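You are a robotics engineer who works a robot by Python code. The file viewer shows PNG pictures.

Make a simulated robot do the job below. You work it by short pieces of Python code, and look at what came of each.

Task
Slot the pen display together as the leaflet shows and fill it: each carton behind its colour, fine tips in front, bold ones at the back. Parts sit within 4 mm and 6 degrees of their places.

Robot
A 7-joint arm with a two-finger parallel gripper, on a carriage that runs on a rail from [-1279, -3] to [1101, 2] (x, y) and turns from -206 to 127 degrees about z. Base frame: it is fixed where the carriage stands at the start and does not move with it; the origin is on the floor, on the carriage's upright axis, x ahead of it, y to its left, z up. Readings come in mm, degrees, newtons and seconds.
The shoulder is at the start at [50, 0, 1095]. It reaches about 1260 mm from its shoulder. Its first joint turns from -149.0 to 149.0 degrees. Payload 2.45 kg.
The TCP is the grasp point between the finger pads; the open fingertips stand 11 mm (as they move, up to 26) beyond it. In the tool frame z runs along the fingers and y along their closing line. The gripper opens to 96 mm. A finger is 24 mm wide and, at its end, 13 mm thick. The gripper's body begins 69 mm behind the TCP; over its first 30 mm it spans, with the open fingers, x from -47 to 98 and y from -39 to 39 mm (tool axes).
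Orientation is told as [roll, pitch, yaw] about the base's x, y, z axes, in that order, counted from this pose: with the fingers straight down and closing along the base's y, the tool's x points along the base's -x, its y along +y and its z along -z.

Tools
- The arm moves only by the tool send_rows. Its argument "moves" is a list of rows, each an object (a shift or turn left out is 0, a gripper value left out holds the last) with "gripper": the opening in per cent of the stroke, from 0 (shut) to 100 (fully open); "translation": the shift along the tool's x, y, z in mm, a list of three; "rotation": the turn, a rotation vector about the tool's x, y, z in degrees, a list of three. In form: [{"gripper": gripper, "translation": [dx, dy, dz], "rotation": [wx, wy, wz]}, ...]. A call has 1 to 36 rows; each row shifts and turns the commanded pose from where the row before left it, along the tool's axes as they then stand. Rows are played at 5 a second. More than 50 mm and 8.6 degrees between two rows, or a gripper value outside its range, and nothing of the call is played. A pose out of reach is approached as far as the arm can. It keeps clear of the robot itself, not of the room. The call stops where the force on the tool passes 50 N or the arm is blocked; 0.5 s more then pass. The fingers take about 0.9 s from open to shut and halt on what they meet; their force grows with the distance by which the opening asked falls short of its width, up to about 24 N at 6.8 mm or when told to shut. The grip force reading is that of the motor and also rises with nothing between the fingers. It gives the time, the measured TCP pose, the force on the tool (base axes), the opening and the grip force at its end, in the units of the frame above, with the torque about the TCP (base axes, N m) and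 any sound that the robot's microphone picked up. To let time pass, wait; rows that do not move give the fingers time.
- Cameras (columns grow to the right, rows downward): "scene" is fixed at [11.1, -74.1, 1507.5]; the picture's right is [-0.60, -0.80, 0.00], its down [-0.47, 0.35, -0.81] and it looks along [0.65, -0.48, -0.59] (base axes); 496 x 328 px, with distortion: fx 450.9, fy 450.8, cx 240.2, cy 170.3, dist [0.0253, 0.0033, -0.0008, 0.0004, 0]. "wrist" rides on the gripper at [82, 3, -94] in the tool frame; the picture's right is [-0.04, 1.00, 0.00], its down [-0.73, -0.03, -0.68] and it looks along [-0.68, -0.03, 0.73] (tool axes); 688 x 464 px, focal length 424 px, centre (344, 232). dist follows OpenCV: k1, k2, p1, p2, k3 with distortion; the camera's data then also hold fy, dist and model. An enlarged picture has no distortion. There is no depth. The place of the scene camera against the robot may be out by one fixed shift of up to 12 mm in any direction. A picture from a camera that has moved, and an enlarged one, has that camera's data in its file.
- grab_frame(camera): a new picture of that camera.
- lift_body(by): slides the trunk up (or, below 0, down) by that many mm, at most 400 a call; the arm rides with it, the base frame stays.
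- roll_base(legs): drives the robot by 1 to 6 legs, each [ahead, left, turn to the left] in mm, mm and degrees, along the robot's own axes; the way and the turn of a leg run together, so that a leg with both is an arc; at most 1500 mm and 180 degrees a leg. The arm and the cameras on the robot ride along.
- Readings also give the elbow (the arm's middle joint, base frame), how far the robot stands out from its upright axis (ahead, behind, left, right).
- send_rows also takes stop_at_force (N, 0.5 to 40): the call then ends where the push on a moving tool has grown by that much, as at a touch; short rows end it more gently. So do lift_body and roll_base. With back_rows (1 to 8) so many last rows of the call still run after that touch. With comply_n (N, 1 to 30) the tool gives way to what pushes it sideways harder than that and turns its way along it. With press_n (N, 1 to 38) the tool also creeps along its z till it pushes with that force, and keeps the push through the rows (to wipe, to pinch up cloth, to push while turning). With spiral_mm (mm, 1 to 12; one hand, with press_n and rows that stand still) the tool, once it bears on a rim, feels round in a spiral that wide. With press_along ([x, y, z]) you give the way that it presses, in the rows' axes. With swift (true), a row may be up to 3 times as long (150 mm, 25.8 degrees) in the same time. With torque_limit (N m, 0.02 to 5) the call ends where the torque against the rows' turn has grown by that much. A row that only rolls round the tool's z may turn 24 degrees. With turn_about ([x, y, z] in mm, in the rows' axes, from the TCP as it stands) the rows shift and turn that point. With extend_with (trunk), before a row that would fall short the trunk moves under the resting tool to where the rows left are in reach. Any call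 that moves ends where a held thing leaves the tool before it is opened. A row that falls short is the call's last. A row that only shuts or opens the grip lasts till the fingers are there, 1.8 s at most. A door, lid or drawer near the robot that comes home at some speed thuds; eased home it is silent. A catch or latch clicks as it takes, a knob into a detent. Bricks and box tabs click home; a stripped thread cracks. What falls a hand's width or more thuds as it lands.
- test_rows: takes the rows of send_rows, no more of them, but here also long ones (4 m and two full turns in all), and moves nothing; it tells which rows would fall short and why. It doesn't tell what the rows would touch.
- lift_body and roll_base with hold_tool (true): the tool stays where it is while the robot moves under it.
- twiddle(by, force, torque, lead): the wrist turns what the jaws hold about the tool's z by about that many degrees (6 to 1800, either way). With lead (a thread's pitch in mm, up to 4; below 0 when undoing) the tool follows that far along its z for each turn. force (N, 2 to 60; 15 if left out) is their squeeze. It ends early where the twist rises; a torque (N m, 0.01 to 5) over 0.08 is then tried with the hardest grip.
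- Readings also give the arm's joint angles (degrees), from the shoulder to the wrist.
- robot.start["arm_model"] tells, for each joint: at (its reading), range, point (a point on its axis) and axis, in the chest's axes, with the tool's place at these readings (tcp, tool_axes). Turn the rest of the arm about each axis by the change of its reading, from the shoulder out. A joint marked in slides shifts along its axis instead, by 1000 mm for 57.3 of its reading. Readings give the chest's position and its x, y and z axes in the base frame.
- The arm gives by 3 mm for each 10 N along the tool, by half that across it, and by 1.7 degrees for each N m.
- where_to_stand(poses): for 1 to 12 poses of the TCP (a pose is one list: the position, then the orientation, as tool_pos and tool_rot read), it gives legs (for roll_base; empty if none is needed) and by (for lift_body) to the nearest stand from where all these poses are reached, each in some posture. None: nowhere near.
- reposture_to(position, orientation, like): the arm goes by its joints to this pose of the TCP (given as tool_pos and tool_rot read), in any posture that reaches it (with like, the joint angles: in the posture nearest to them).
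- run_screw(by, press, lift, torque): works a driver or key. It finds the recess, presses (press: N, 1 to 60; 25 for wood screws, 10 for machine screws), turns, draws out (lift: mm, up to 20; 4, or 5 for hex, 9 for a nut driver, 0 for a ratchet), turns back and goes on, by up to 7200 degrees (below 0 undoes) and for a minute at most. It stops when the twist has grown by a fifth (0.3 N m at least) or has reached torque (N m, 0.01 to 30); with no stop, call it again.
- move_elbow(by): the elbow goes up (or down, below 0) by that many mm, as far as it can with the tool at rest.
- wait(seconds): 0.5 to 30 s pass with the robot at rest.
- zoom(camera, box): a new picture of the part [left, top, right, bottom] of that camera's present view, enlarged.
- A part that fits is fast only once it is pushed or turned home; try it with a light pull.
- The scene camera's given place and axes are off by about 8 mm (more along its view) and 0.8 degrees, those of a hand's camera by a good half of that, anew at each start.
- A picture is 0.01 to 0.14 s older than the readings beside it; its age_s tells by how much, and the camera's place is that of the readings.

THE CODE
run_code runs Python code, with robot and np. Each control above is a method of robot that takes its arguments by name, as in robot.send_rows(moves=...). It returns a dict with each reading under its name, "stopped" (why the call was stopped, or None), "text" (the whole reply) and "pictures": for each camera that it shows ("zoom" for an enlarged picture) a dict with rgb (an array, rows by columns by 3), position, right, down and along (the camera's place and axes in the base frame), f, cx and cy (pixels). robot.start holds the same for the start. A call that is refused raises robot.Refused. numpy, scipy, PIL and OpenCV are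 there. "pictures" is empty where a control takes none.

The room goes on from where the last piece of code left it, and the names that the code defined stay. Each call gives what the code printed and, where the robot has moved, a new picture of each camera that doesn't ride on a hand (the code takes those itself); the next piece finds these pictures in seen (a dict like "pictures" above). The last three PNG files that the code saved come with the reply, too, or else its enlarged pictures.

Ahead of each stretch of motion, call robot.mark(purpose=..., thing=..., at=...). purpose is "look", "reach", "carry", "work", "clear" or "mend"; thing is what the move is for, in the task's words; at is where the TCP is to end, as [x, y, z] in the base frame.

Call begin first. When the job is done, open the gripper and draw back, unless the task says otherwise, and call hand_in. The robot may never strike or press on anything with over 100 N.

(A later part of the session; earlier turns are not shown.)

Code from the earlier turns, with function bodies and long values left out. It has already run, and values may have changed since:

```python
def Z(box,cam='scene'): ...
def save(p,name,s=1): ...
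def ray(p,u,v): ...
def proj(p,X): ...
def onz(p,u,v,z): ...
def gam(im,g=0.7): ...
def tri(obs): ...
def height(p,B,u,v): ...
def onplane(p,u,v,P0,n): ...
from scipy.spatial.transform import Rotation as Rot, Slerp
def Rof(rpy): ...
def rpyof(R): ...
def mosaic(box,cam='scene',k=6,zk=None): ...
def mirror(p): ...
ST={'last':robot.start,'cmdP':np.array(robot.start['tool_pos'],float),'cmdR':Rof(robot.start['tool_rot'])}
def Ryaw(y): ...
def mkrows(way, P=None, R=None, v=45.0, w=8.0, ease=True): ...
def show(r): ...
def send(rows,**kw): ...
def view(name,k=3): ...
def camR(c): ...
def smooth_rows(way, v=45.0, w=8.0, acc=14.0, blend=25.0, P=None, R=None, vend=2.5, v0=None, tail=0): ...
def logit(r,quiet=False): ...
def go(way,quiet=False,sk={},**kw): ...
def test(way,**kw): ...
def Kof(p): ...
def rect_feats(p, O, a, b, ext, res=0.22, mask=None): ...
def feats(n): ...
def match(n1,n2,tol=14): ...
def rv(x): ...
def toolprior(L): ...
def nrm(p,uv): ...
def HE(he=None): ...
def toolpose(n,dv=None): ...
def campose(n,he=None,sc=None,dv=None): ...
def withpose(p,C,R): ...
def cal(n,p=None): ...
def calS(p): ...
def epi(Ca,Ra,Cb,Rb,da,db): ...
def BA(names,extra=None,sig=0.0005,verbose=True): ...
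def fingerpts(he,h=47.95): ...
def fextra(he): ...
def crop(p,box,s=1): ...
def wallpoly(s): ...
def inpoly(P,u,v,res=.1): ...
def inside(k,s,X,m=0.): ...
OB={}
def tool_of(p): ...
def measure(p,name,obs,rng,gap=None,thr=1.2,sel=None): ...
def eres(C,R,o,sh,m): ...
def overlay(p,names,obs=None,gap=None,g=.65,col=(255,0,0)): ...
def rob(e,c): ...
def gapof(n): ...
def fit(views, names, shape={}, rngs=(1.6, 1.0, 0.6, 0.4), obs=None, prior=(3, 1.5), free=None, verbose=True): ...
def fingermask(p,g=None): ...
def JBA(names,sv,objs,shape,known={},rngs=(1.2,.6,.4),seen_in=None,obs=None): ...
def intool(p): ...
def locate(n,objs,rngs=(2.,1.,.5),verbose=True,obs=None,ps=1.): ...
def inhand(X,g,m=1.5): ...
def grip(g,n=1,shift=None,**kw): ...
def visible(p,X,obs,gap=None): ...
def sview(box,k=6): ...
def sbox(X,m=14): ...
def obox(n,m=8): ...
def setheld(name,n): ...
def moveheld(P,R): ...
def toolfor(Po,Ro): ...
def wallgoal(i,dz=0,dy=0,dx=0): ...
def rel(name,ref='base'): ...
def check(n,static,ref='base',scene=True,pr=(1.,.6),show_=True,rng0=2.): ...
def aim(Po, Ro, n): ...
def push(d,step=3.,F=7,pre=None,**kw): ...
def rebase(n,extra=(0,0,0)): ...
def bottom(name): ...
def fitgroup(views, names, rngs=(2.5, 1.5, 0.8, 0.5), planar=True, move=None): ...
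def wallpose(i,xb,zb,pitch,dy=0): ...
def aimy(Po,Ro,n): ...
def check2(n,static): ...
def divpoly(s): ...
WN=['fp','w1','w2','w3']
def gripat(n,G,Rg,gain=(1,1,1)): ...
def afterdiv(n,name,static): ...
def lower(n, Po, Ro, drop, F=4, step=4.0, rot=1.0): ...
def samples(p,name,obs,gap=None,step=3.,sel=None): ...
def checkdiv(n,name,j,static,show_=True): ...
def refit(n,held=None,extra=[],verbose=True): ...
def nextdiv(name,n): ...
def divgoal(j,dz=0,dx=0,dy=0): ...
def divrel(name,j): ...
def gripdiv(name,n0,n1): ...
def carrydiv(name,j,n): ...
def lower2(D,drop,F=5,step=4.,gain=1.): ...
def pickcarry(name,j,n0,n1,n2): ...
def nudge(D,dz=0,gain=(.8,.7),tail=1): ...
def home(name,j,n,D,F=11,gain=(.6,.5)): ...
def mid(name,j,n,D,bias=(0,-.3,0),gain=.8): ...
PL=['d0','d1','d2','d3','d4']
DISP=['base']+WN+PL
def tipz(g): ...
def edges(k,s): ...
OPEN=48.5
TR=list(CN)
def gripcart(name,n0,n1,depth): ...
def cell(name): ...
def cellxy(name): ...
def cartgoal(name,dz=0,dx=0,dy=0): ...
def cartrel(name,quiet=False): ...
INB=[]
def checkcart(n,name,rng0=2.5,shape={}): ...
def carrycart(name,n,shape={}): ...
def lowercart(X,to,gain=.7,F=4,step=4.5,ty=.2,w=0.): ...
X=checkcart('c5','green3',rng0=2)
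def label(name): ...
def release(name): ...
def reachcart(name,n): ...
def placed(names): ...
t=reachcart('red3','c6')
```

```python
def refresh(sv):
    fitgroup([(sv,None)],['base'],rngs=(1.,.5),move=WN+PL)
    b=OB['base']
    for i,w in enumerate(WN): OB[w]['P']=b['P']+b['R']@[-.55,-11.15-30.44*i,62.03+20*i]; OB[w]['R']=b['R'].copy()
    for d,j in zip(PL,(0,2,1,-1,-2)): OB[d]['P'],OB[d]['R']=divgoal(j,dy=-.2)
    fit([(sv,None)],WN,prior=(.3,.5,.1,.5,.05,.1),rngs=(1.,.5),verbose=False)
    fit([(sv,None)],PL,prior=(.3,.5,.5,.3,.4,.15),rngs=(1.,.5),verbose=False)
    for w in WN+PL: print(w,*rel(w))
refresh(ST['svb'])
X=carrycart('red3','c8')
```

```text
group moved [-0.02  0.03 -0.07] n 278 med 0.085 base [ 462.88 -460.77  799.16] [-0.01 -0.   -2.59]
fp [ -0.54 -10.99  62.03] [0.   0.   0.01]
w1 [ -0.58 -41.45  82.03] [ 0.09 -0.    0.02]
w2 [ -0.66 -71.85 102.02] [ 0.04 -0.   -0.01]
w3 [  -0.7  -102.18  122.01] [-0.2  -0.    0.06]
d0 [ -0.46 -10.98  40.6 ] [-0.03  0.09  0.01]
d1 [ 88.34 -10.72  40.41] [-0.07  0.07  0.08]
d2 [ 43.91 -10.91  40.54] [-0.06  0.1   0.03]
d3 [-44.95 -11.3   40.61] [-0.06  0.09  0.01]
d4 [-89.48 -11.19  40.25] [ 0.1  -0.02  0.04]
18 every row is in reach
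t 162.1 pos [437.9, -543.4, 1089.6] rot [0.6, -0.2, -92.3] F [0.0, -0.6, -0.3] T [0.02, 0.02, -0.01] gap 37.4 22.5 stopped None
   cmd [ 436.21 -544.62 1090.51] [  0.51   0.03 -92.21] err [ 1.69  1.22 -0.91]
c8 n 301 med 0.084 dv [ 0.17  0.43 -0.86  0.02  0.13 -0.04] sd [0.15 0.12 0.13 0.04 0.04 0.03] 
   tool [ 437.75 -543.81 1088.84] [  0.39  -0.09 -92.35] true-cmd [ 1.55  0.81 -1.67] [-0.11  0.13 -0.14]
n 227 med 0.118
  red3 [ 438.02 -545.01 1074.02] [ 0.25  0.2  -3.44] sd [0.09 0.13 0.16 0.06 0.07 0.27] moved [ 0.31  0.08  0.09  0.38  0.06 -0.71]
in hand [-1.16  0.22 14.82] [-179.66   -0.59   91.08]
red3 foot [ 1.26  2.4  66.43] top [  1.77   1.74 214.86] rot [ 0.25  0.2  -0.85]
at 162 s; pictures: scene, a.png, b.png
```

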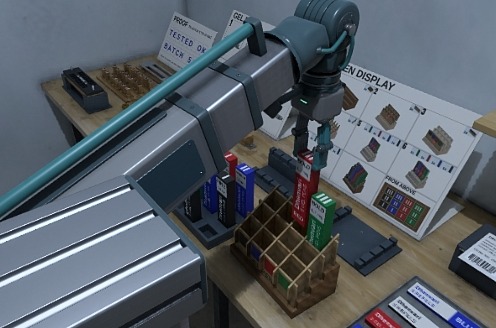

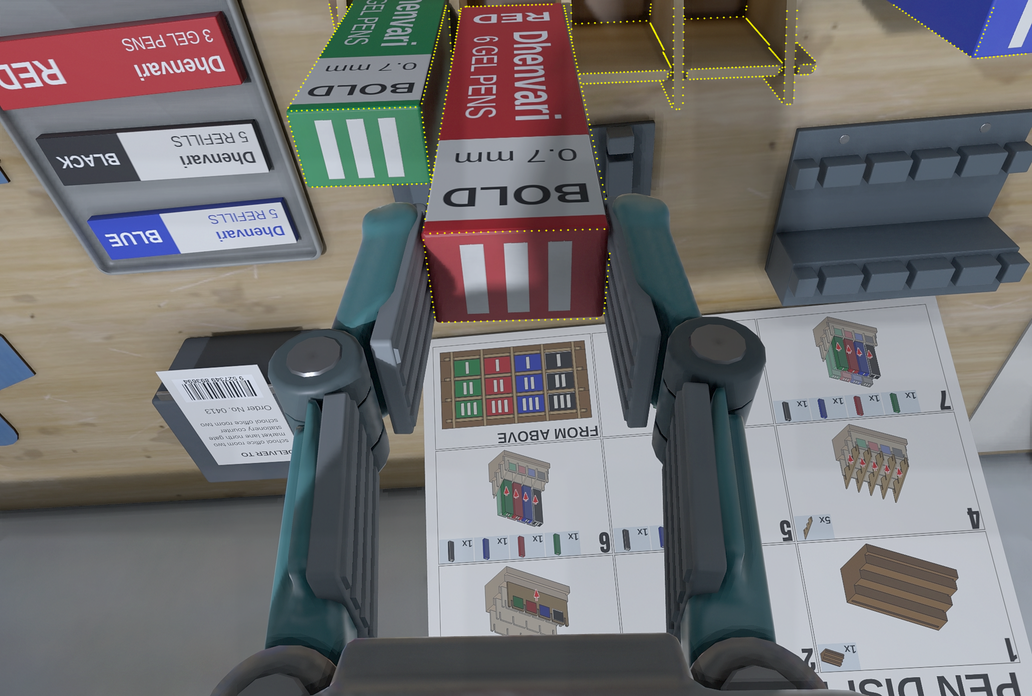

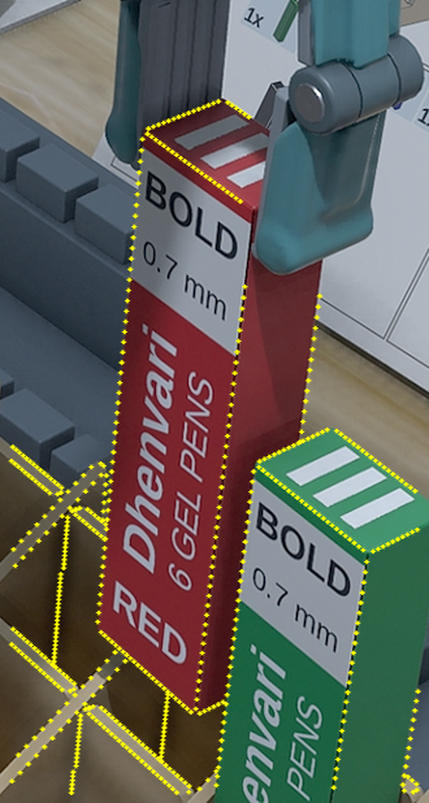

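```python
def checkcart(n,name,rng0=2.5,shape={},pics=True):
    nm,t,M=ST['held']; e=Rot.from_matrix(M).as_euler('xyz',degrees=True); ST['held']=(nm,t,Rot.from_euler('xyz',[e[0],e[1],90.1],degrees=True).as_matrix())
    view(n); moveheld(*toolpose(n)); st=DISP+INB+[c for c in TR if c!=name]
    locate(n,st,rngs=(rng0,1.,.6)); moveheld(*toolpose(n))
    ST['sv']=sview(obox(name,12))
    fit([(cal(n),gapof(n)),(ST['sv'],None)],[name],shape,prior=(.7,.7,.7,.8,.5,.12),rngs=(2,1.2,.7),verbose=False); setheld(name,n)
    if pics:
        save(overlay(cal(n),st+[name],gap=gapof(n),col=(255,255,0)),'a.png',0.45)
    save(overlay(ST['sv'],st+[name],col=(255,255,0)),'b.png',min(1.1,800/ST['sv']['rgb'].shape[0]))
    return cartrel(name)
r=lowercart(X,47,ty=.2,gain=.7)
X=checkcart('c9','red3',rng0=2,pics=False)
```

```text
t 163.6 pos [436.3, -546.3, 1069.6] rot [0.5, -0.1, -92.3] F [-0.5, -0.3, -0.5] T [-0.01, 0.0, -0.04] gap 37.4 22.9 stopped None
   cmd [ 435.26 -546.12 1071.08] [  0.51   0.03 -92.21] err [ 1.04 -0.18 -1.48]
c9 n 317 med 0.084 dv [ 0.06  0.31 -0.8   0.01  0.11 -0.09] sd [0.12 0.11 0.12 0.04 0.04 0.03] 
   tool [ 436.64 -546.38 1069.49] [  0.36  -0.12 -92.45] true-cmd [ 1.39 -0.25 -1.59] [-0.13  0.16 -0.24]
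in hand [-1.15  0.23 14.85] [-179.65   -0.55   90.21]
red3 foot [ 0.28 -0.24 47.06] top [  0.79  -0.87 195.48] rot [ 0.24  0.2  -0.07]
at 164 s; pictures: scene, b.png
```

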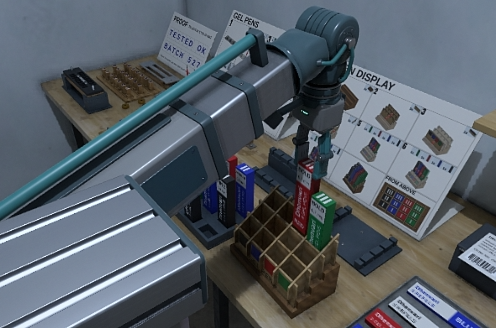

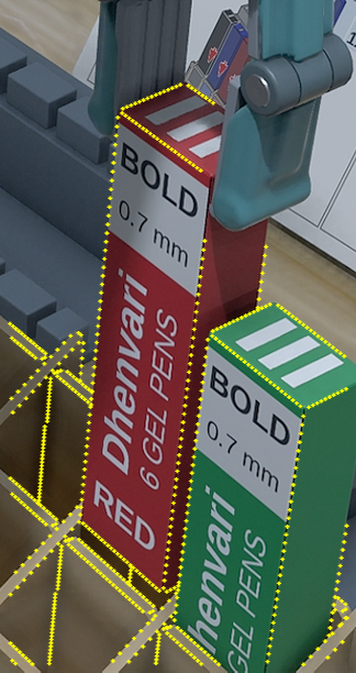

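```python
def final(name,X,n):
    r_,c_=cell(name); dep=25.2-ST['held'][1][2]
    r=lowercart(X,dep+2.6 if c_ else -2,gain=.7,ty=-.1,F=5,w=.25)
    X=checkcart(n,name,rng0=2,pics=False); dep=25.2-ST['held'][1][2]; print('fingertips above the neighbour',round(X[0,2]-dep,1)); return X
X=final('red3',X,'c10')
```

```text
t 165.9 pos [436.4, -545.5, 1036.1] rot [0.5, -0.1, -92.3] F [-0.6, -0.3, 0.0] T [-0.03, 0.0, -0.01] gap 37.4 23.2 stopped None
   cmd [ 434.98 -545.9  1036.98] [  0.51   0.03 -92.21] err [ 1.42  0.4  -0.88]
c10 n 458 med 0.061 dv [-0.95  0.46  0.8   0.03  0.07 -0.18] sd [0.12 0.1  0.1  0.04 0.05 0.02] 
   tool [ 435.74 -545.53 1036.1 ] [  0.46  -0.06 -92.58] true-cmd [ 0.76  0.37 -0.88] [-0.09  0.06 -0.36]
in hand [-1.37  0.14 15.24] [-179.66   -0.67   90.14]
red3 foot [-0.79  0.47 13.27] top [ -0.22  -0.26 161.7 ] rot [ 0.28  0.22 -0.13]
fingertips above the neighbour 3.3
at 166 s; pictures: scene, b.png
```

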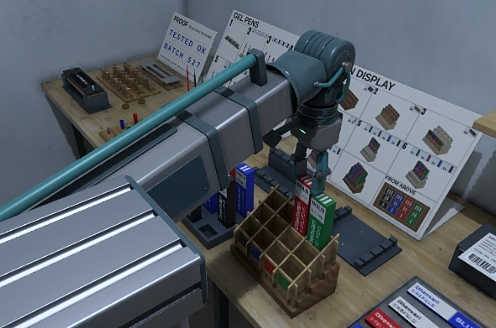

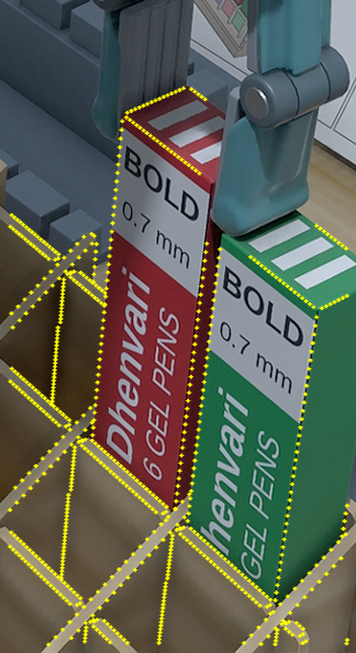

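```python
def cycle(prev,name,k):
    release(prev); print(ST['last']['text'].split('\n')[-1])
    t=reachcart(name,'c%da'%k); placed([prev])
    X=cartrel(prev,True); assert abs(X[1,2]-148.6)<2 and np.abs(X[1,:2]).max()<4,X
    assert abs(t[1])<4 and abs(t[0])<4
    r=gripcart(name,'c%da'%k,'c%db'%k,9.3)
    assert 36<r['finger_gap']<39 and 13<ST['held'][1][2]<18.5
    return carrycart(name,'c%dc'%k)
X=cycle('red3','blue3',11)
```

```text
t 166.5 pos [436.4, -545.6, 1036.1] rot [0.5, -0.1, -92.3] F [0.0, 1.0, 0.5] T [-0.01, 0.01, 0.03] gap 46.7 0.0 stopped None
    mean force: [-0.39, 0.05, -0.33]
   cmd [ 434.98 -545.9  1036.98] [  0.51   0.03 -92.21] err [ 1.42  0.3  -0.88]
chest axes: [[1.0, 0.0082, 0.0], [-0.0082, 1.0, 0.0], [0.0, 0.0, 1.0]]
12 every row is in reach
t 169.4 pos [691.1, -499.5, 965.3] rot [0.1, -0.2, -89.7] F [-0.2, -0.2, -0.2] T [-0.01, 0.04, 0.02] gap 46.7 0.1 stopped None
   cmd [ 690.53 -499.7   965.49] [  0.    0.  -89.6] err [ 0.57  0.2  -0.19]
c11a n 997 med 0.097 dv [-0.42  0.32  0.07 -0.02  0.03 -0.02] sd [0.04 0.04 0.04 0.03 0.02 0.01] 
   tool [ 690.94 -499.05  965.42] [  0.01  -0.22 -89.79] true-cmd [ 0.41  0.65 -0.07] [-0.22 -0.01 -0.19]
carton in tool [-0.52 -0.42 31.94]
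group moved [-0.    0.02  0.01] n 1032 med 0.056 base [ 462.87 -460.75  799.16] [-0.01 -0.   -2.58]
red3 foot [ 0.38 -0.62  0.05] top [  0.16  -0.45 148.48] rot [-0.07 -0.09  0.38]
t 171.4 pos [691.7, -500.8, 948.8] rot [0.0, -0.2, -89.7] F [-0.7, 0.0, 0.7] T [-0.02, 0.0, 0.01] gap 37.5 23.4 stopped None
   cmd [ 690.22 -500.19  949.45] [  0.    0.  -89.6] err [ 1.48 -0.61 -0.65]
c11b n 835 med 0.09 dv [-1.07  0.86 -0.43 -0.02 -0.   -0.09] sd [0.05 0.04 0.04 0.03 0.02 0.02] 
   tool [ 690.62 -499.93  949.63] [  0.01  -0.23 -89.82] true-cmd [0.4  0.26 0.18] [-0.23 -0.01 -0.22]
n 74 med 0.161
  blue3 [ 690.69 -500.15  933.04] [-0.19  0.14  0.15] sd [0.11 0.17 0.23 0.21 0.14 0.43] moved [ 0.16 -0.45 -0.44 -0.14  0.01 -0.72]
in hand [-0.16  0.07 16.59] [-179.96   -0.14   90.03]
15 every row is in reach
t 174.9 pos [482.1, -546.2, 1092.7] rot [0.3, -0.2, -92.7] F [0.7, 0.0, -0.2] T [-0.03, -0.02, -0.02] gap 37.5 23.0 stopped None
   cmd [ 480.46 -547.65 1092.19] [  0.15  -0.04 -92.55] err [1.64 1.45 0.51]
c11c n 321 med 0.109 dv [ 0.62  0.27 -1.66  0.05  0.08  0.01] sd [0.14 0.13 0.13 0.04 0.04 0.03] 
   tool [ 482.25 -546.26 1091.4 ] [  0.2   -0.17 -92.68] true-cmd [ 1.79  1.39 -0.79] [-0.13 -0.05 -0.13]
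in hand [-0.01 -0.02 16.43] [-179.66    0.03   90.15]
blue3 foot [ 2.25  2.84 67.38] top [  1.65   2.38 215.8 ] rot [ 0.18 -0.23 -0.26]
at 175 s; pictures: scene, c.png, a.png, b.png
```

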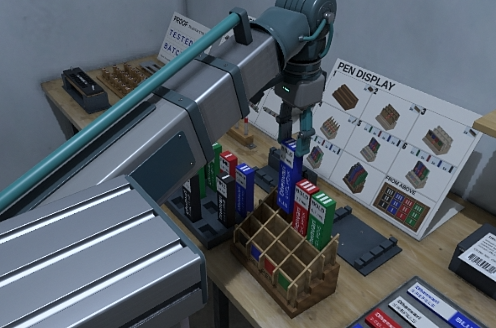

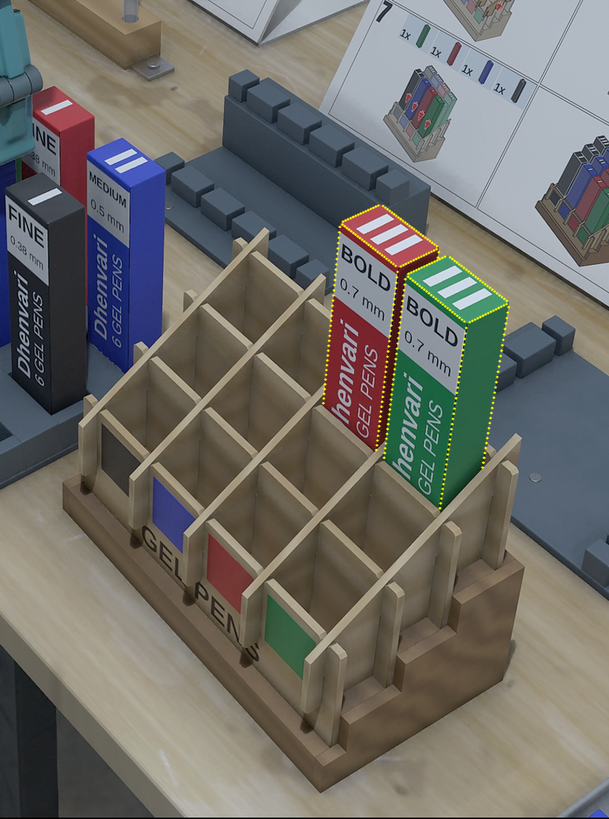

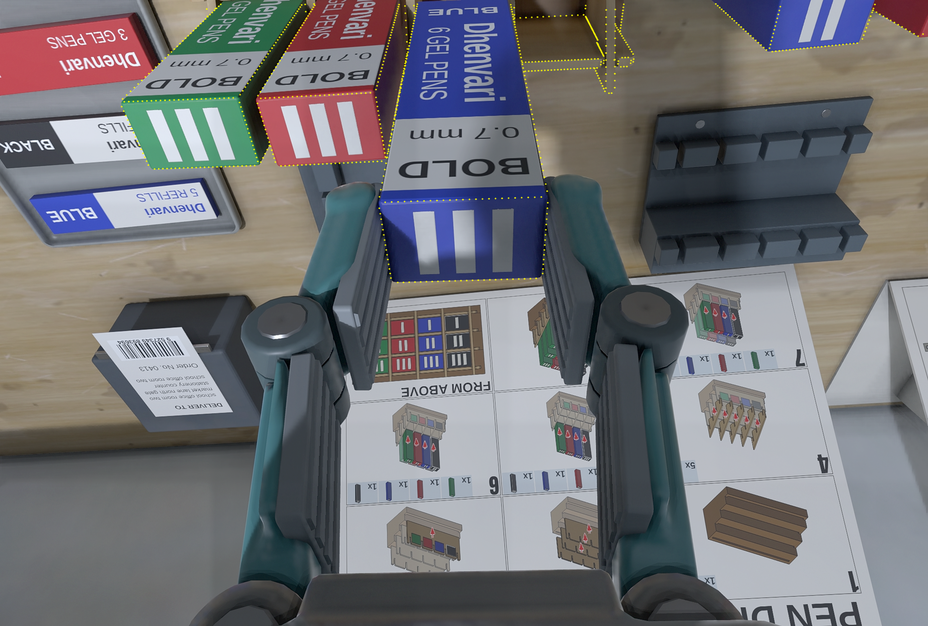

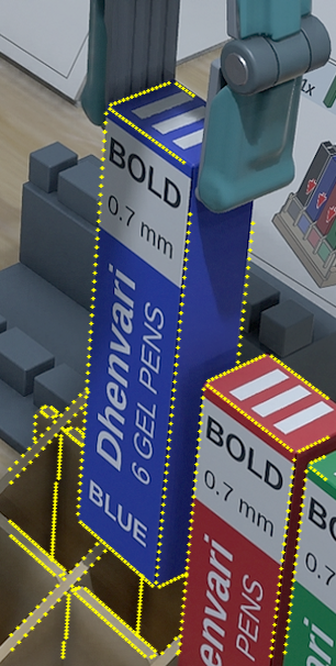

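```python
def insert(name,X,k):
    r=lowercart(X,47,ty=.2,gain=.8)
    X=checkcart('c%dd'%k,name,rng0=2,pics=False)
    assert not r['stopped'] and abs(X[0,0])<1.7 and abs(X[0,1])<2.2
    return final(name,X,'c%de'%k)
X=insert('blue3',X,11)
```

```text
t 176.7 pos [479.8, -548.8, 1073.1] rot [0.4, -0.2, -92.7] F [-0.6, -0.6, -0.8] T [0.0, 0.0, 0.01] gap 37.5 22.4 stopped None
   cmd [ 478.56 -549.68 1071.81] [  0.15  -0.04 -92.55] err [1.24 0.88 1.29]
c11d n 356 med 0.12 dv [ 0.47  0.56 -1.82  0.09  0.1  -0.  ] sd [0.12 0.12 0.12 0.04 0.04 0.03] 
   tool [ 480.11 -548.67 1071.53] [  0.22  -0.13 -92.72] true-cmd [ 1.55  1.01 -0.28] [-0.09 -0.06 -0.17]
in hand [ 0.02  0.25 16.38] [-179.67   -0.14   90.17]
blue3 foot [ 0.07  0.46 47.55] top [ -0.11  -0.08 195.98] rot [ 0.21 -0.07 -0.31]
t 179.0 pos [480.3, -550.1, 1036.1] rot [0.3, -0.2, -92.6] F [-0.5, -0.3, 0.2] T [0.04, 0.02, 0.01] gap 37.5 22.5 stopped None
   cmd [ 478.53 -549.97 1035.68] [  0.15  -0.04 -92.55] err [ 1.77 -0.13  0.42]
c11e n 502 med 0.109 dv [ 0.04  0.27 -1.71  0.23  0.17 -0.17] sd [0.1  0.09 0.08 0.04 0.04 0.02] 
   tool [ 480.18 -549.87 1034.81] [  0.11   0.04 -92.85] true-cmd [ 1.65  0.11 -0.87] [ 0.09  0.04 -0.3 ]
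in hand [-0.07  0.25 16.61] [-179.72   -0.28   90.15]
blue3 foot [-0.48 -0.47 10.6 ] top [ -0.02  -1.31 159.03] rot [ 0.32  0.18 -0.42]
fingertips above the neighbour 2.0
at 179 s; pictures: scene, b.png
```

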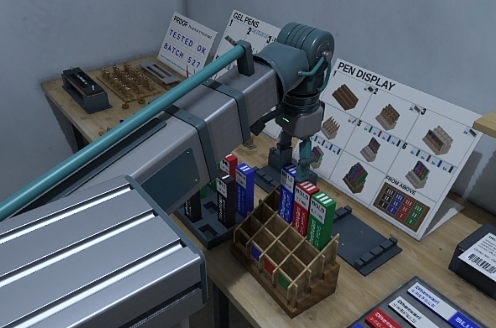

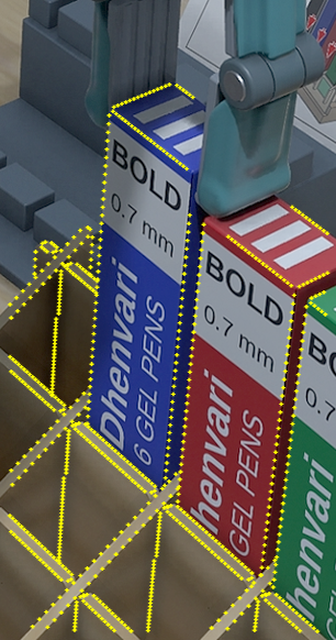

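```python
BIAS=[-1.1,-.5]
def carrycart(name,n,shape={}):
    TR.remove(name); nm,t,M=ST['held']; r_,c_=cell(name)
    e=Rot.from_matrix(M).as_euler('xyz',degrees=True); ST['held']=(nm,np.array([t[0],.15,t[2]]),Rot.from_euler('xyz',[-179.7,e[1],90.1],degrees=True).as_matrix())
    Pg,Rg=toolfor(*cartgoal(name,dz=68.5,dx=BIAS[0],dy=.8+BIAS[1])); P0=ST['cmdP']; top=P0[2]+163
    robot.mark(purpose='carry',thing=label(name),at=[float(x) for x in toolfor(*cartgoal(name,dz=11 if c_ else 0))[0]])
    side=OB['base']['R']@np.array([14. if c_ else 0,12. if r_<2 else 0,0])
    way=[([P0[0],P0[1],P0[2]+35],None,None,18),([P0[0],P0[1],top],None)]
    if r_<2: way+=[([585,Pg[1]+side[1]+(P0[1]-Pg[1]-side[1]>0)*(P0[1]-Pg[1]-side[1])*max(0,(585-Pg[0]))/(P0[0]-Pg[0]),top],None)]
    way+=[([Pg[0]+side[0]+10,Pg[1]+side[1],max(top-6,Pg[2]+14) if r_==2 else Pg[2]+22],Rg),(Pg,Rg,None,9)]
    test(way,blend=22); r=go(way,blend=22,tail=1)
    assert r['finger_gap']>35 and not r['stopped']
    return checkcart(n,name,shape=shape)
X=cycle('blue3','black3',12)
```

```text
t 179.8 pos [480.3, -550.1, 1036.1] rot [0.3, -0.3, -92.6] F [0.0, 0.2, -0.5] T [0.03, -0.02, -0.04] gap 46.9 0.0 stopped None
    mean force: [0.07, -0.12, -0.17]
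   cmd [ 478.53 -549.97 1035.68] [  0.15  -0.04 -92.55] err [ 1.77 -0.13  0.42]
chest axes: [[1.0, 0.0082, 0.0], [-0.0082, 1.0, 0.0], [0.0, 0.0, 1.0]]
13 every row is in reach
t 183.0 pos [817.2, -552.2, 963.3] rot [0.2, -0.3, -89.9] F [0.2, 0.3, -0.6] T [-0.01, 0.01, 0.0] gap 46.9 0.0 stopped None
   cmd [ 814.55 -551.66  965.36] [  0.    0.  -89.6] err [ 2.65 -0.54 -2.06]
c12a n 277 med 0.074 dv [-0.72  0.59  0.1  -0.1  -0.04  0.06] sd [0.06 0.07 0.1  0.05 0.04 0.04] 
   tool [ 816.84 -551.99  963.6 ] [  0.19  -0.36 -89.87] true-cmd [ 2.29 -0.33 -1.76] [-0.36 -0.2  -0.27]
carton in tool [ 0.53 -2.39 30.23]
group moved [-0.   -0.01 -0.01] n 995 med 0.057 base [ 462.87 -460.76  799.16] [-0.01 -0.   -2.58]
blue3 foot [ 0.51 -1.12  0.08] top [  0.13  -0.81 148.51] rot [-0.12 -0.15  0.35]
t 184.9 pos [815.1, -552.6, 948.4] rot [0.1, -0.3, -89.4] F [-0.2, -0.1, 0.0] T [-0.03, 0.01, 0.03] gap 37.8 23.2 stopped None
   cmd [ 812.83 -551.41  951.01] [  0.    0.  -89.6] err [ 2.27 -1.19 -2.61]
c12b n 184 med 0.076 dv [ 0.17  1.18  0.17 -0.08 -0.04  0.07] sd [0.09 0.09 0.14 0.06 0.05 0.04] 
   tool [ 814.53 -551.29  948.81] [  0.11  -0.33 -89.39] true-cmd [ 1.7   0.12 -2.2 ] [-0.33 -0.11  0.21]
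n 74 med 0.13
  black3 [ 814.58 -552.13  932.79] [-0.24  0.08  0.23] sd [0.1  0.17 0.22 0.23 0.16 0.43] moved [ 0.03 -0.47 -0.56 -0.31  0.    0.13]
in hand [-0.74  0.01 16.02] [-179.9    -0.19   90.38]
17 every row is in reach
t 188.8 pos [525.9, -551.0, 1091.4] rot [0.4, -0.4, -92.4] F [-0.7, -0.1, -1.4] T [0.03, -0.01, 0.04] gap 37.8 22.8 stopped None
   cmd [ 523.63 -549.42 1092.12] [  0.2   -0.31 -92.48] err [ 2.27 -1.58 -0.72]
c12c n 358 med 0.136 dv [ 0.4   0.07 -0.65 -0.07  0.06 -0.05] sd [0.13 0.14 0.12 0.05 0.04 0.02] 
   tool [ 525.85 -550.84 1091.04] [  0.31  -0.48 -92.44] true-cmd [ 2.23 -1.41 -1.08] [-0.18 -0.1   0.04]
in hand [-0.81  0.1  16.  ] [-179.58   -0.13   90.15]
black3 foot [ 1.62 -1.29 67.45] top [  1.17  -1.13 215.88] rot [-0.06 -0.17 -0.  ]
at 189 s; pictures: scene, c.png, a.png, b.png
```

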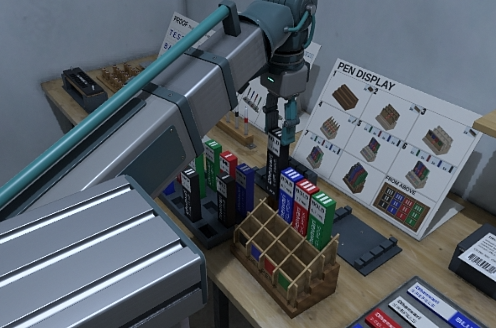

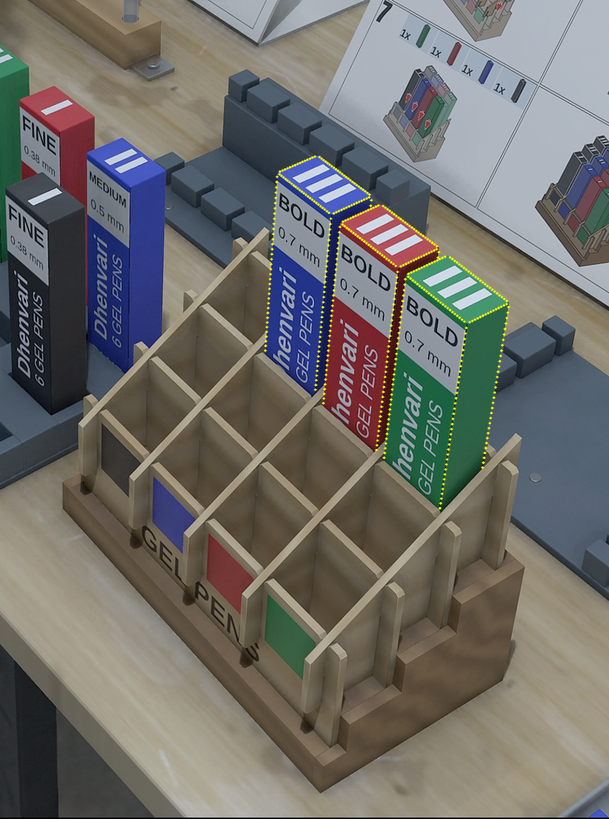

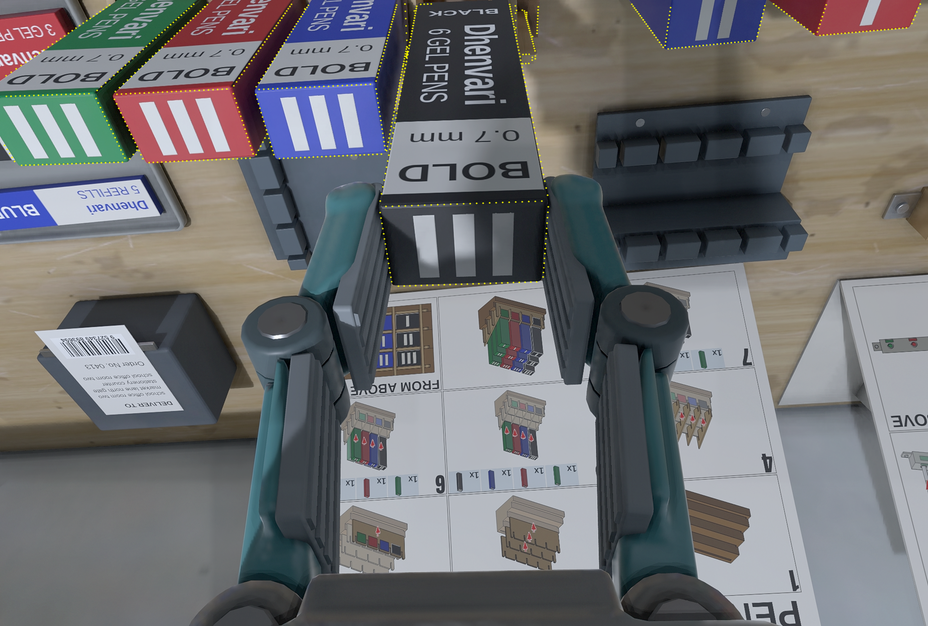

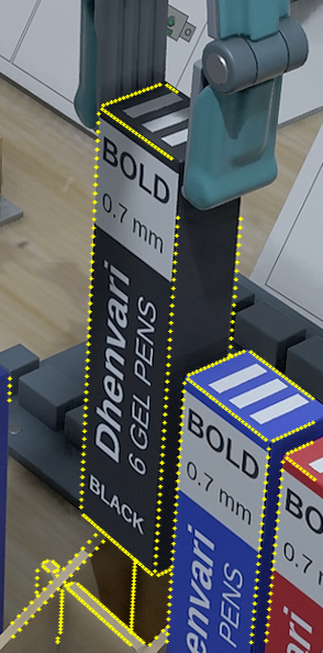

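```python
def insert(name,X,k,ty=.4):
    r=lowercart(X,47,ty=ty,gain=.8)
    X=checkcart('c%dd'%k,name,rng0=2,pics=False)
    assert not r['stopped'] and abs(X[0,0])<1.7 and abs(X[0,1])<2.2
    return final(name,X,'c%de'%k)
X=insert('black3',X,12,ty=.7)
```

```text
t 190.5 pos [522.6, -547.2, 1070.8] rot [0.4, -0.4, -92.4] F [0.1, -0.1, -0.9] T [-0.02, -0.05, 0.0] gap 37.8 22.9 stopped None
   cmd [ 522.41 -547.78 1071.68] [  0.2   -0.31 -92.48] err [ 0.19  0.58 -0.88]
c12d n 436 med 0.161 dv [ 0.58 -0.68 -1.35  0.01  0.12 -0.08] sd [0.11 0.11 0.11 0.04 0.03 0.02] 
   tool [ 523.01 -548.31 1069.71] [  0.33  -0.35 -92.45] true-cmd [ 0.61 -0.53 -1.96] [-0.05 -0.13  0.03]
in hand [-0.71  0.1  16.  ] [-179.55   -0.11   90.13]
black3 foot [-1.21  1.67 46.12] top [ -1.77   1.4  194.55] rot [ 0.1  -0.22  0.  ]
t 192.8 pos [524.7, -550.2, 1036.7] rot [0.3, -0.3, -92.4] F [0.2, -0.3, 0.2] T [0.0, -0.04, 0.0] gap 37.8 22.6 stopped None
   cmd [ 523.3  -549.01 1037.36] [  0.2   -0.31 -92.48] err [ 1.4  -1.19 -0.66]
c12e n 549 med 0.123 dv [ 0.45 -0.45 -0.69  0.1   0.08 -0.04] sd [0.1  0.08 0.08 0.04 0.03 0.02] 
   tool [ 525.2  -550.17 1036.58] [  0.2   -0.24 -92.47] true-cmd [ 1.91 -1.16 -0.78] [ 0.06 -0.01  0.02]
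in hand [-0.64  0.17 15.88] [-179.48   -0.15   90.14]
black3 foot [ 0.64  0.49 13.1 ] top [  0.52  -0.24 161.53] rot [ 0.28 -0.04 -0.02]
fingertips above the neighbour 3.8
at 193 s; pictures: scene, b.png
```

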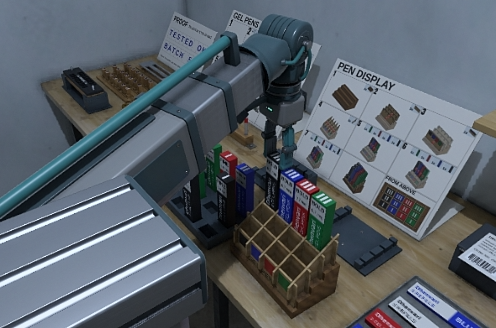

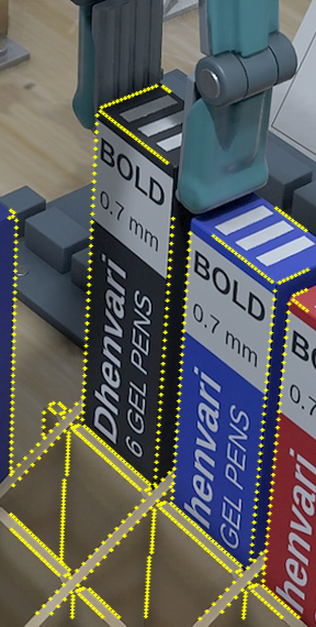

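```python
BIAS=[-1.2,0.]
X=cycle('black3','green2',13)
```

```text
t 193.5 pos [524.7, -550.2, 1036.6] rot [0.3, -0.3, -92.4] F [-0.1, -0.3, -0.1] T [0.0, 0.03, -0.02] gap 46.8 0.1 stopped None
    mean force: [-0.02, -0.01, -0.32]
   cmd [ 523.3  -549.01 1037.36] [  0.2   -0.31 -92.48] err [ 1.4  -1.19 -0.76]
chest axes: [[1.0, 0.0082, 0.0], [-0.0082, 1.0, 0.0], [0.0, 0.0, 1.0]]
11 every row is in reach
t 196.3 pos [752.1, -552.6, 964.5] rot [0.1, -0.1, -89.6] F [-0.1, -0.8, 0.6] T [-0.02, -0.01, -0.02] gap 46.1 0.0 stopped None
   cmd [ 752.68 -551.66  965.42] [  0.    0.  -89.6] err [-0.58 -0.94 -0.92]
c13a n 320 med 0.088 dv [-0.2   0.58  0.54 -0.07 -0.09 -0.19] sd [0.06 0.07 0.11 0.05 0.04 0.03] 
   tool [ 751.9  -552.24  965.58] [  0.16  -0.25 -89.85] true-cmd [-0.79 -0.58  0.16] [-0.25 -0.16 -0.25]
carton in tool [ 0.72  0.7  32.16]
group moved [-0.03  0.34  0.03] n 967 med 0.122 base [ 462.81 -460.41  799.16] [-0.01 -0.   -2.55]
black3 foot [ 1.3  -0.25  0.16] top [  1.28  -0.46 148.59] rot [ 0.08 -0.01  0.3 ]
t 198.5 pos [754.3, -551.2, 949.2] rot [0.1, -0.1, -89.6] F [0.6, -0.1, 0.4] T [-0.02, 0.02, 0.01] gap 37.6 23.1 stopped None
   cmd [ 753.27 -551.22  949.16] [  0.    0.  -89.6] err [1.03 0.02 0.04]
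c13b n 230 med 0.083 dv [-0.16 -0.09  0.26 -0.04 -0.07 -0.12] sd [0.08 0.08 0.13 0.05 0.04 0.04] 
   tool [ 753.79 -551.62  949.97] [  0.15  -0.2  -89.84] true-cmd [ 0.52 -0.39  0.81] [-0.2  -0.15 -0.24]
n 75 med 0.08
  green2 [ 753.75 -552.06  933.07] [-0.33  0.22  0.22] sd [0.1  0.16 0.22 0.21 0.13 0.42] moved [ 1.07 -0.4  -0.34 -0.23  0.26  0.44]
in hand [-0.38 -0.09 16.89] [179.87  -0.36  89.94]
19 every row is in reach
t 202.8 pos [392.6, -511.9, 1073.1] rot [0.4, -0.2, -92.5] F [0.1, -0.6, -1.0] T [-0.01, 0.02, -0.04] gap 37.6 22.9 stopped None
   cmd [ 391.75 -512.65 1072.98] [  0.37  -0.31 -92.45] err [0.85 0.75 0.12]
c13c n 530 med 0.1 dv [ 0.64  0.49  0.09  0.09  0.01 -0.17] sd [0.1  0.14 0.1  0.03 0.03 0.02] 
   tool [ 393.85 -511.34 1073.61] [  0.4   -0.2  -92.63] true-cmd [2.1  1.31 0.63] [ 0.1  -0.04 -0.18]
in hand [-0.63 -0.   17.2 ] [-179.59   -0.44   90.12]
green2 foot [ 0.58  2.55 68.83] top [  0.7    1.99 217.26] rot [ 0.22  0.05 -0.2 ]
at 203 s; pictures: scene, c.png, a.png, b.png
```

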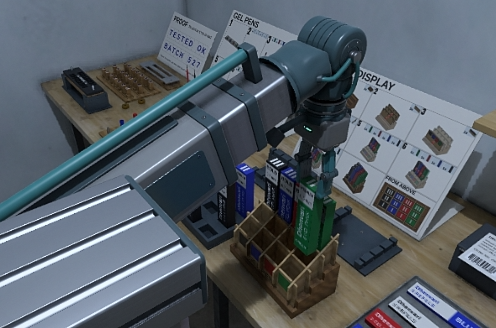

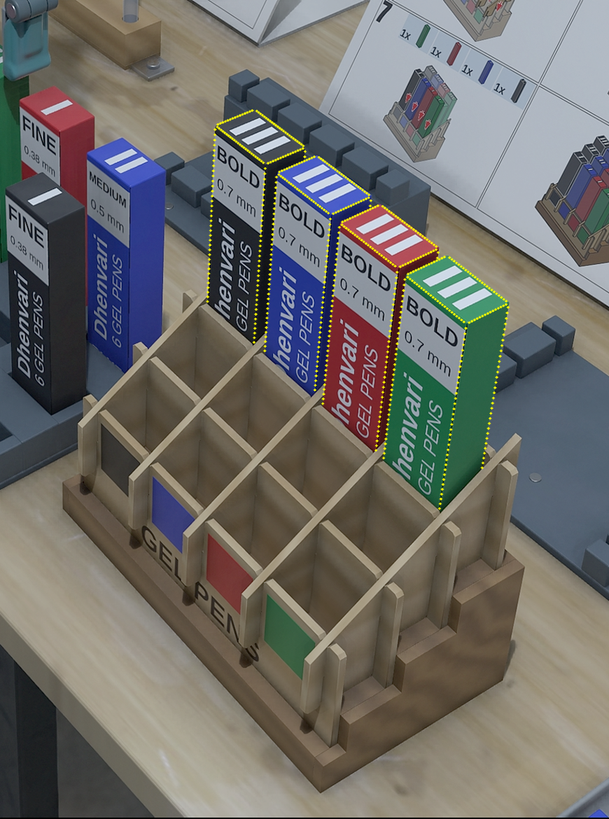

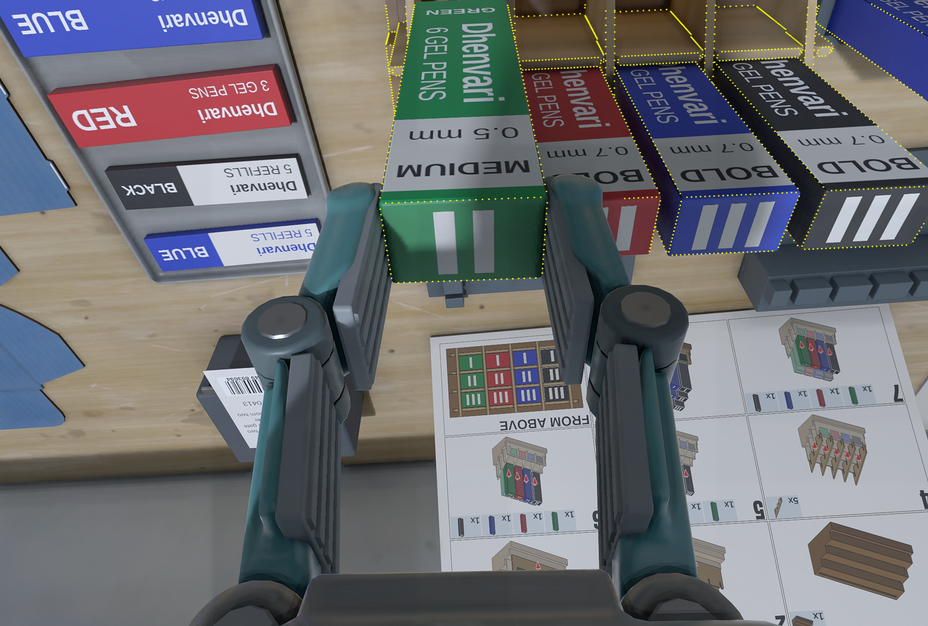

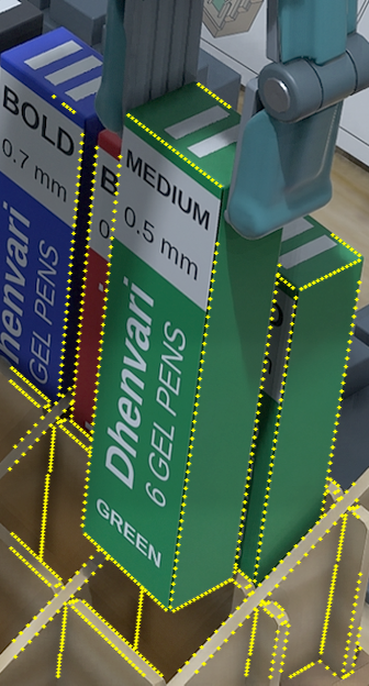

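```python
def refresh(sv,verbose=False):
    fitgroup([(sv,None)],['base'],rngs=(1.,.5),move=WN+PL+INB)
    b=OB['base']
    for i,w in enumerate(WN): OB[w]['P']=b['P']+b['R']@[-.55,-10.95-30.44*i,62.03+20*i]; OB[w]['R']=b['R'].copy()
    for d,j in zip(PL,(0,2,1,-1,-2)): OB[d]['P'],OB[d]['R']=divgoal(j,dy=0)
    obs={k:v for k,v in OB.items() if k in DISP+INB}
    fit([(sv,None)],WN,prior=(.3,.5,.1,.5,.05,.1),rngs=(1.,.5),verbose=False,obs=obs)
    fit([(sv,None)],PL,prior=(.3,.5,.5,.3,.4,.15),rngs=(1.,.5),verbose=False,obs=obs)
    print('walls y',[round(float(rel(w)[0][1]),2) for w in WN],'dividers z',[round(float(rel(w)[0][2]),2) for w in PL])
def placed(names):
    sv=sview([215,130,360,325]); ST['svb']=sv; refresh(sv)
    for c in names: OB[c]['P'],OB[c]['R']=cartgoal(c)
    fit([(sv,None)],INB,prior=(1,1,.3,.5,.5,1.),rngs=(2,1.2,.7),verbose=False)
    for c in names: cartrel(c)
    save(overlay(sv,INB,col=(255,255,0)),'c.png',.7)
refresh(ST['svb'])
fit([(ST['svb'],None)],INB,prior=(1,1,.3,.5,.5,1.),rngs=(1.2,.7),verbose=False,obs={k:v for k,v in OB.items() if k!='green2'})
X=checkcart('c13c','green2',pics=False)
X=insert('green2',X,13)
```

```text
group moved [ 0.03 -0.35 -0.04] n 281 med 0.094 base [ 462.88 -460.76  799.16] [-0.01 -0.   -2.59]
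walls y [-10.64, -40.96, -71.5, -102.09] dividers z [40.68, 40.51, 40.51, 40.67, 40.2]
c13c n 529 med 0.078 dv [ 0.45  0.54  0.18  0.04 -0.01 -0.13] sd [0.1  0.13 0.1  0.03 0.03 0.02] 
   tool [ 393.67 -511.29 1073.7 ] [  0.43  -0.25 -92.58] true-cmd [1.91 1.37 0.72] [ 0.05 -0.06 -0.13]
in hand [-0.62  0.01 17.15] [-179.51   -0.43   90.12]
green2 foot [ 0.46  2.63 68.96] top [  0.48   1.98 217.39] rot [ 0.25  0.01 -0.12]
t 204.6 pos [393.0, -515.4, 1052.1] rot [0.4, -0.2, -92.5] F [-0.1, -0.5, -0.7] T [0.0, 0.0, -0.02] gap 37.6 22.6 stopped None
   cmd [ 391.31 -514.42 1051.02] [  0.37  -0.31 -92.45] err [ 1.69 -0.98  1.08]
c13d n 545 med 0.073 dv [ 0.33  1.37  0.13 -0.01  0.08 -0.08] sd [0.09 0.11 0.08 0.03 0.03 0.02] 
   tool [ 392.66 -514.66 1051.75] [  0.4   -0.24 -92.6 ] true-cmd [ 1.36 -0.24  0.74] [ 0.06 -0.04 -0.15]
in hand [-0.55  0.08 17.05] [-179.63   -0.5    90.15]
green2 foot [-0.57 -1.01 47.12] top [ -0.31  -1.35 195.55] rot [ 0.13  0.1  -0.16]
t 207.7 pos [393.6, -515.3, 1005.4] rot [0.4, -0.2, -92.5] F [0.2, 0.4, 1.9] T [0.01, 0.01, -0.01] gap 37.6 23.1 stopped None
   cmd [ 391.69 -513.74 1001.9 ] [  0.37  -0.31 -92.45] err [ 1.91 -1.56  3.5 ]
c13e n 668 med 0.079 dv [ 0.42  1.43 -0.77 -0.08 -0.03 -0.11] sd [0.06 0.09 0.06 0.04 0.02 0.02] 
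   tool [ 393.24 -514.29 1004.45] [  0.41  -0.34 -92.59] true-cmd [ 1.55 -0.55  2.56] [-0.04 -0.04 -0.14]
in hand [-0.67  0.06 17.19] [-179.54   -0.51   90.12]
green2 foot [-0.04 -0.79 -0.32] top [  0.23  -1.11 148.11] rot [ 0.12  0.11 -0.12]
fingertips above the neighbour -8.3
at 208 s; pictures: scene, b.png
```

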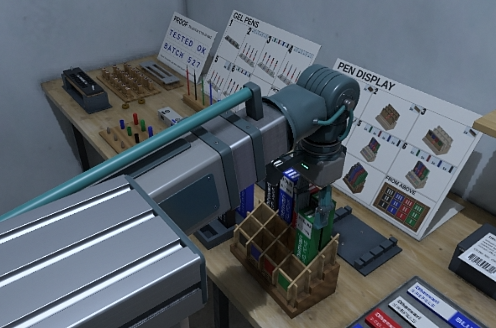

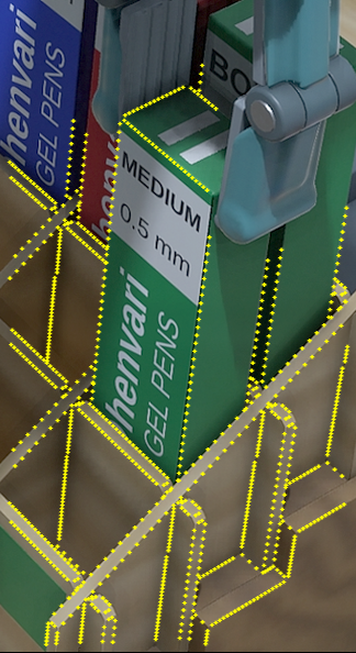

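```python
def insert(name,X,k,ty=1.):
    r=lowercart(X-[[.4,0,0]]*2 if False else X-np.array([.4,0,0]),47,ty=ty,gain=.8)
    X=checkcart('c%dd'%k,name,rng0=2,pics=False)
    assert not r['stopped'] and abs(X[0,0])<1.7 and abs(X[0,1])<2.2
    return final(name,X,'c%de'%k)
BIAS=[-1.4,-.4]
X=cycle('green2','red2',14)
```

```text
t 208.6 pos [393.3, -514.3, 1002.3] rot [0.4, -0.2, -92.5] F [-0.8, 1.3, -0.3] T [0.01, -0.02, 0.01] gap 46.9 0.0 stopped None
    mean force: [0.04, 0.05, 2.58]
   cmd [ 391.69 -513.74 1001.9 ] [  0.37  -0.31 -92.45] err [ 1.61 -0.56  0.4 ]
chest axes: [[1.0, 0.0082, 0.0], [-0.0082, 1.0, 0.0], [0.0, 0.0, 1.0]]
17 every row is in reach
t 212.5 pos [816.7, -502.2, 965.6] rot [-0.2, 0.3, -90.0] F [-0.7, 0.2, 0.3] T [0.02, -0.03, -0.01] gap 46.9 0.0 stopped None
   cmd [ 814.5  -499.7   965.44] [  0.    0.  -89.6] err [ 2.2  -2.5   0.16]
c14a n 365 med 0.107 dv [-0.76  0.84 -0.18  0.   -0.04  0.05] sd [0.06 0.08 0.11 0.04 0.03 0.03] 
   tool [ 815.9  -501.63  965.76] [ -0.14   0.23 -89.93] true-cmd [ 1.4  -1.93  0.31] [ 0.23  0.14 -0.33]
carton in tool [ 1.8  -1.32 32.32]
group moved [-0.   -0.01 -0.  ] n 276 med 0.089 base [ 462.88 -460.77  799.16] [-0.01 -0.   -2.59]
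walls y [-10.71, -41.01, -71.52, -102.13] dividers z [40.71, 40.52, 40.57, 40.61, 40.2]
green2 foot [ 0.62 -1.67  0.11] top [  0.47  -0.95 148.54] rot [-0.28 -0.06 -0.05]
t 214.6 pos [815.8, -498.3, 948.0] rot [-0.2, 0.3, -90.0] F [0.6, -0.1, 0.8] T [0.0, 0.0, -0.03] gap 37.9 23.0 stopped None
   cmd [ 813.45 -498.25  949.03] [  0.    0.  -89.6] err [ 2.35 -0.05 -1.03]
c14b n 251 med 0.091 dv [-0.35 -0.75  0.12  0.01  0.04  0.05] sd [0.09 0.1  0.14 0.04 0.04 0.03] 
   tool [ 814.69 -499.55  948.59] [ -0.2    0.26 -89.91] true-cmd [ 1.24 -1.3  -0.44] [ 0.26  0.2  -0.31]
n 75 med 0.199
  red2 [ 814.46 -500.27  932.75] [-0.33  0.04  0.02] sd [0.12 0.17 0.24 0.21 0.14 0.43] moved [-0.04 -0.58 -0.7  -0.33 -0.04 -0.03]
in hand [-0.8  -0.17 15.84] [179.41   0.16  90.07]
19 every row is in reach
t 218.9 pos [440.1, -515.8, 1071.9] rot [0.0, -0.3, -92.6] F [-0.6, 0.4, -0.2] T [0.02, 0.01, 0.02] gap 37.9 23.1 stopped None
   cmd [ 436.11 -514.61 1071.93] [ -0.16  -0.31 -92.49] err [ 3.99 -1.19 -0.03]
c14c n 497 med 0.119 dv [ 0.17  0.03 -0.54 -0.06  0.11 -0.12] sd [0.08 0.08 0.1  0.03 0.03 0.03] 
   tool [ 440.53 -515.71 1071.33] [ -0.1   -0.36 -92.71] true-cmd [ 4.42 -1.1  -0.6 ] [-0.06 -0.06 -0.22]
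in hand [-0.61  0.13 15.76] [-179.92    0.05   90.13]
red2 foot [ 2.92 -1.04 67.98] top [  3.07  -0.33 216.41] rot [-0.28  0.05 -0.25]
at 219 s; pictures: scene, c.png, a.png, b.png
```

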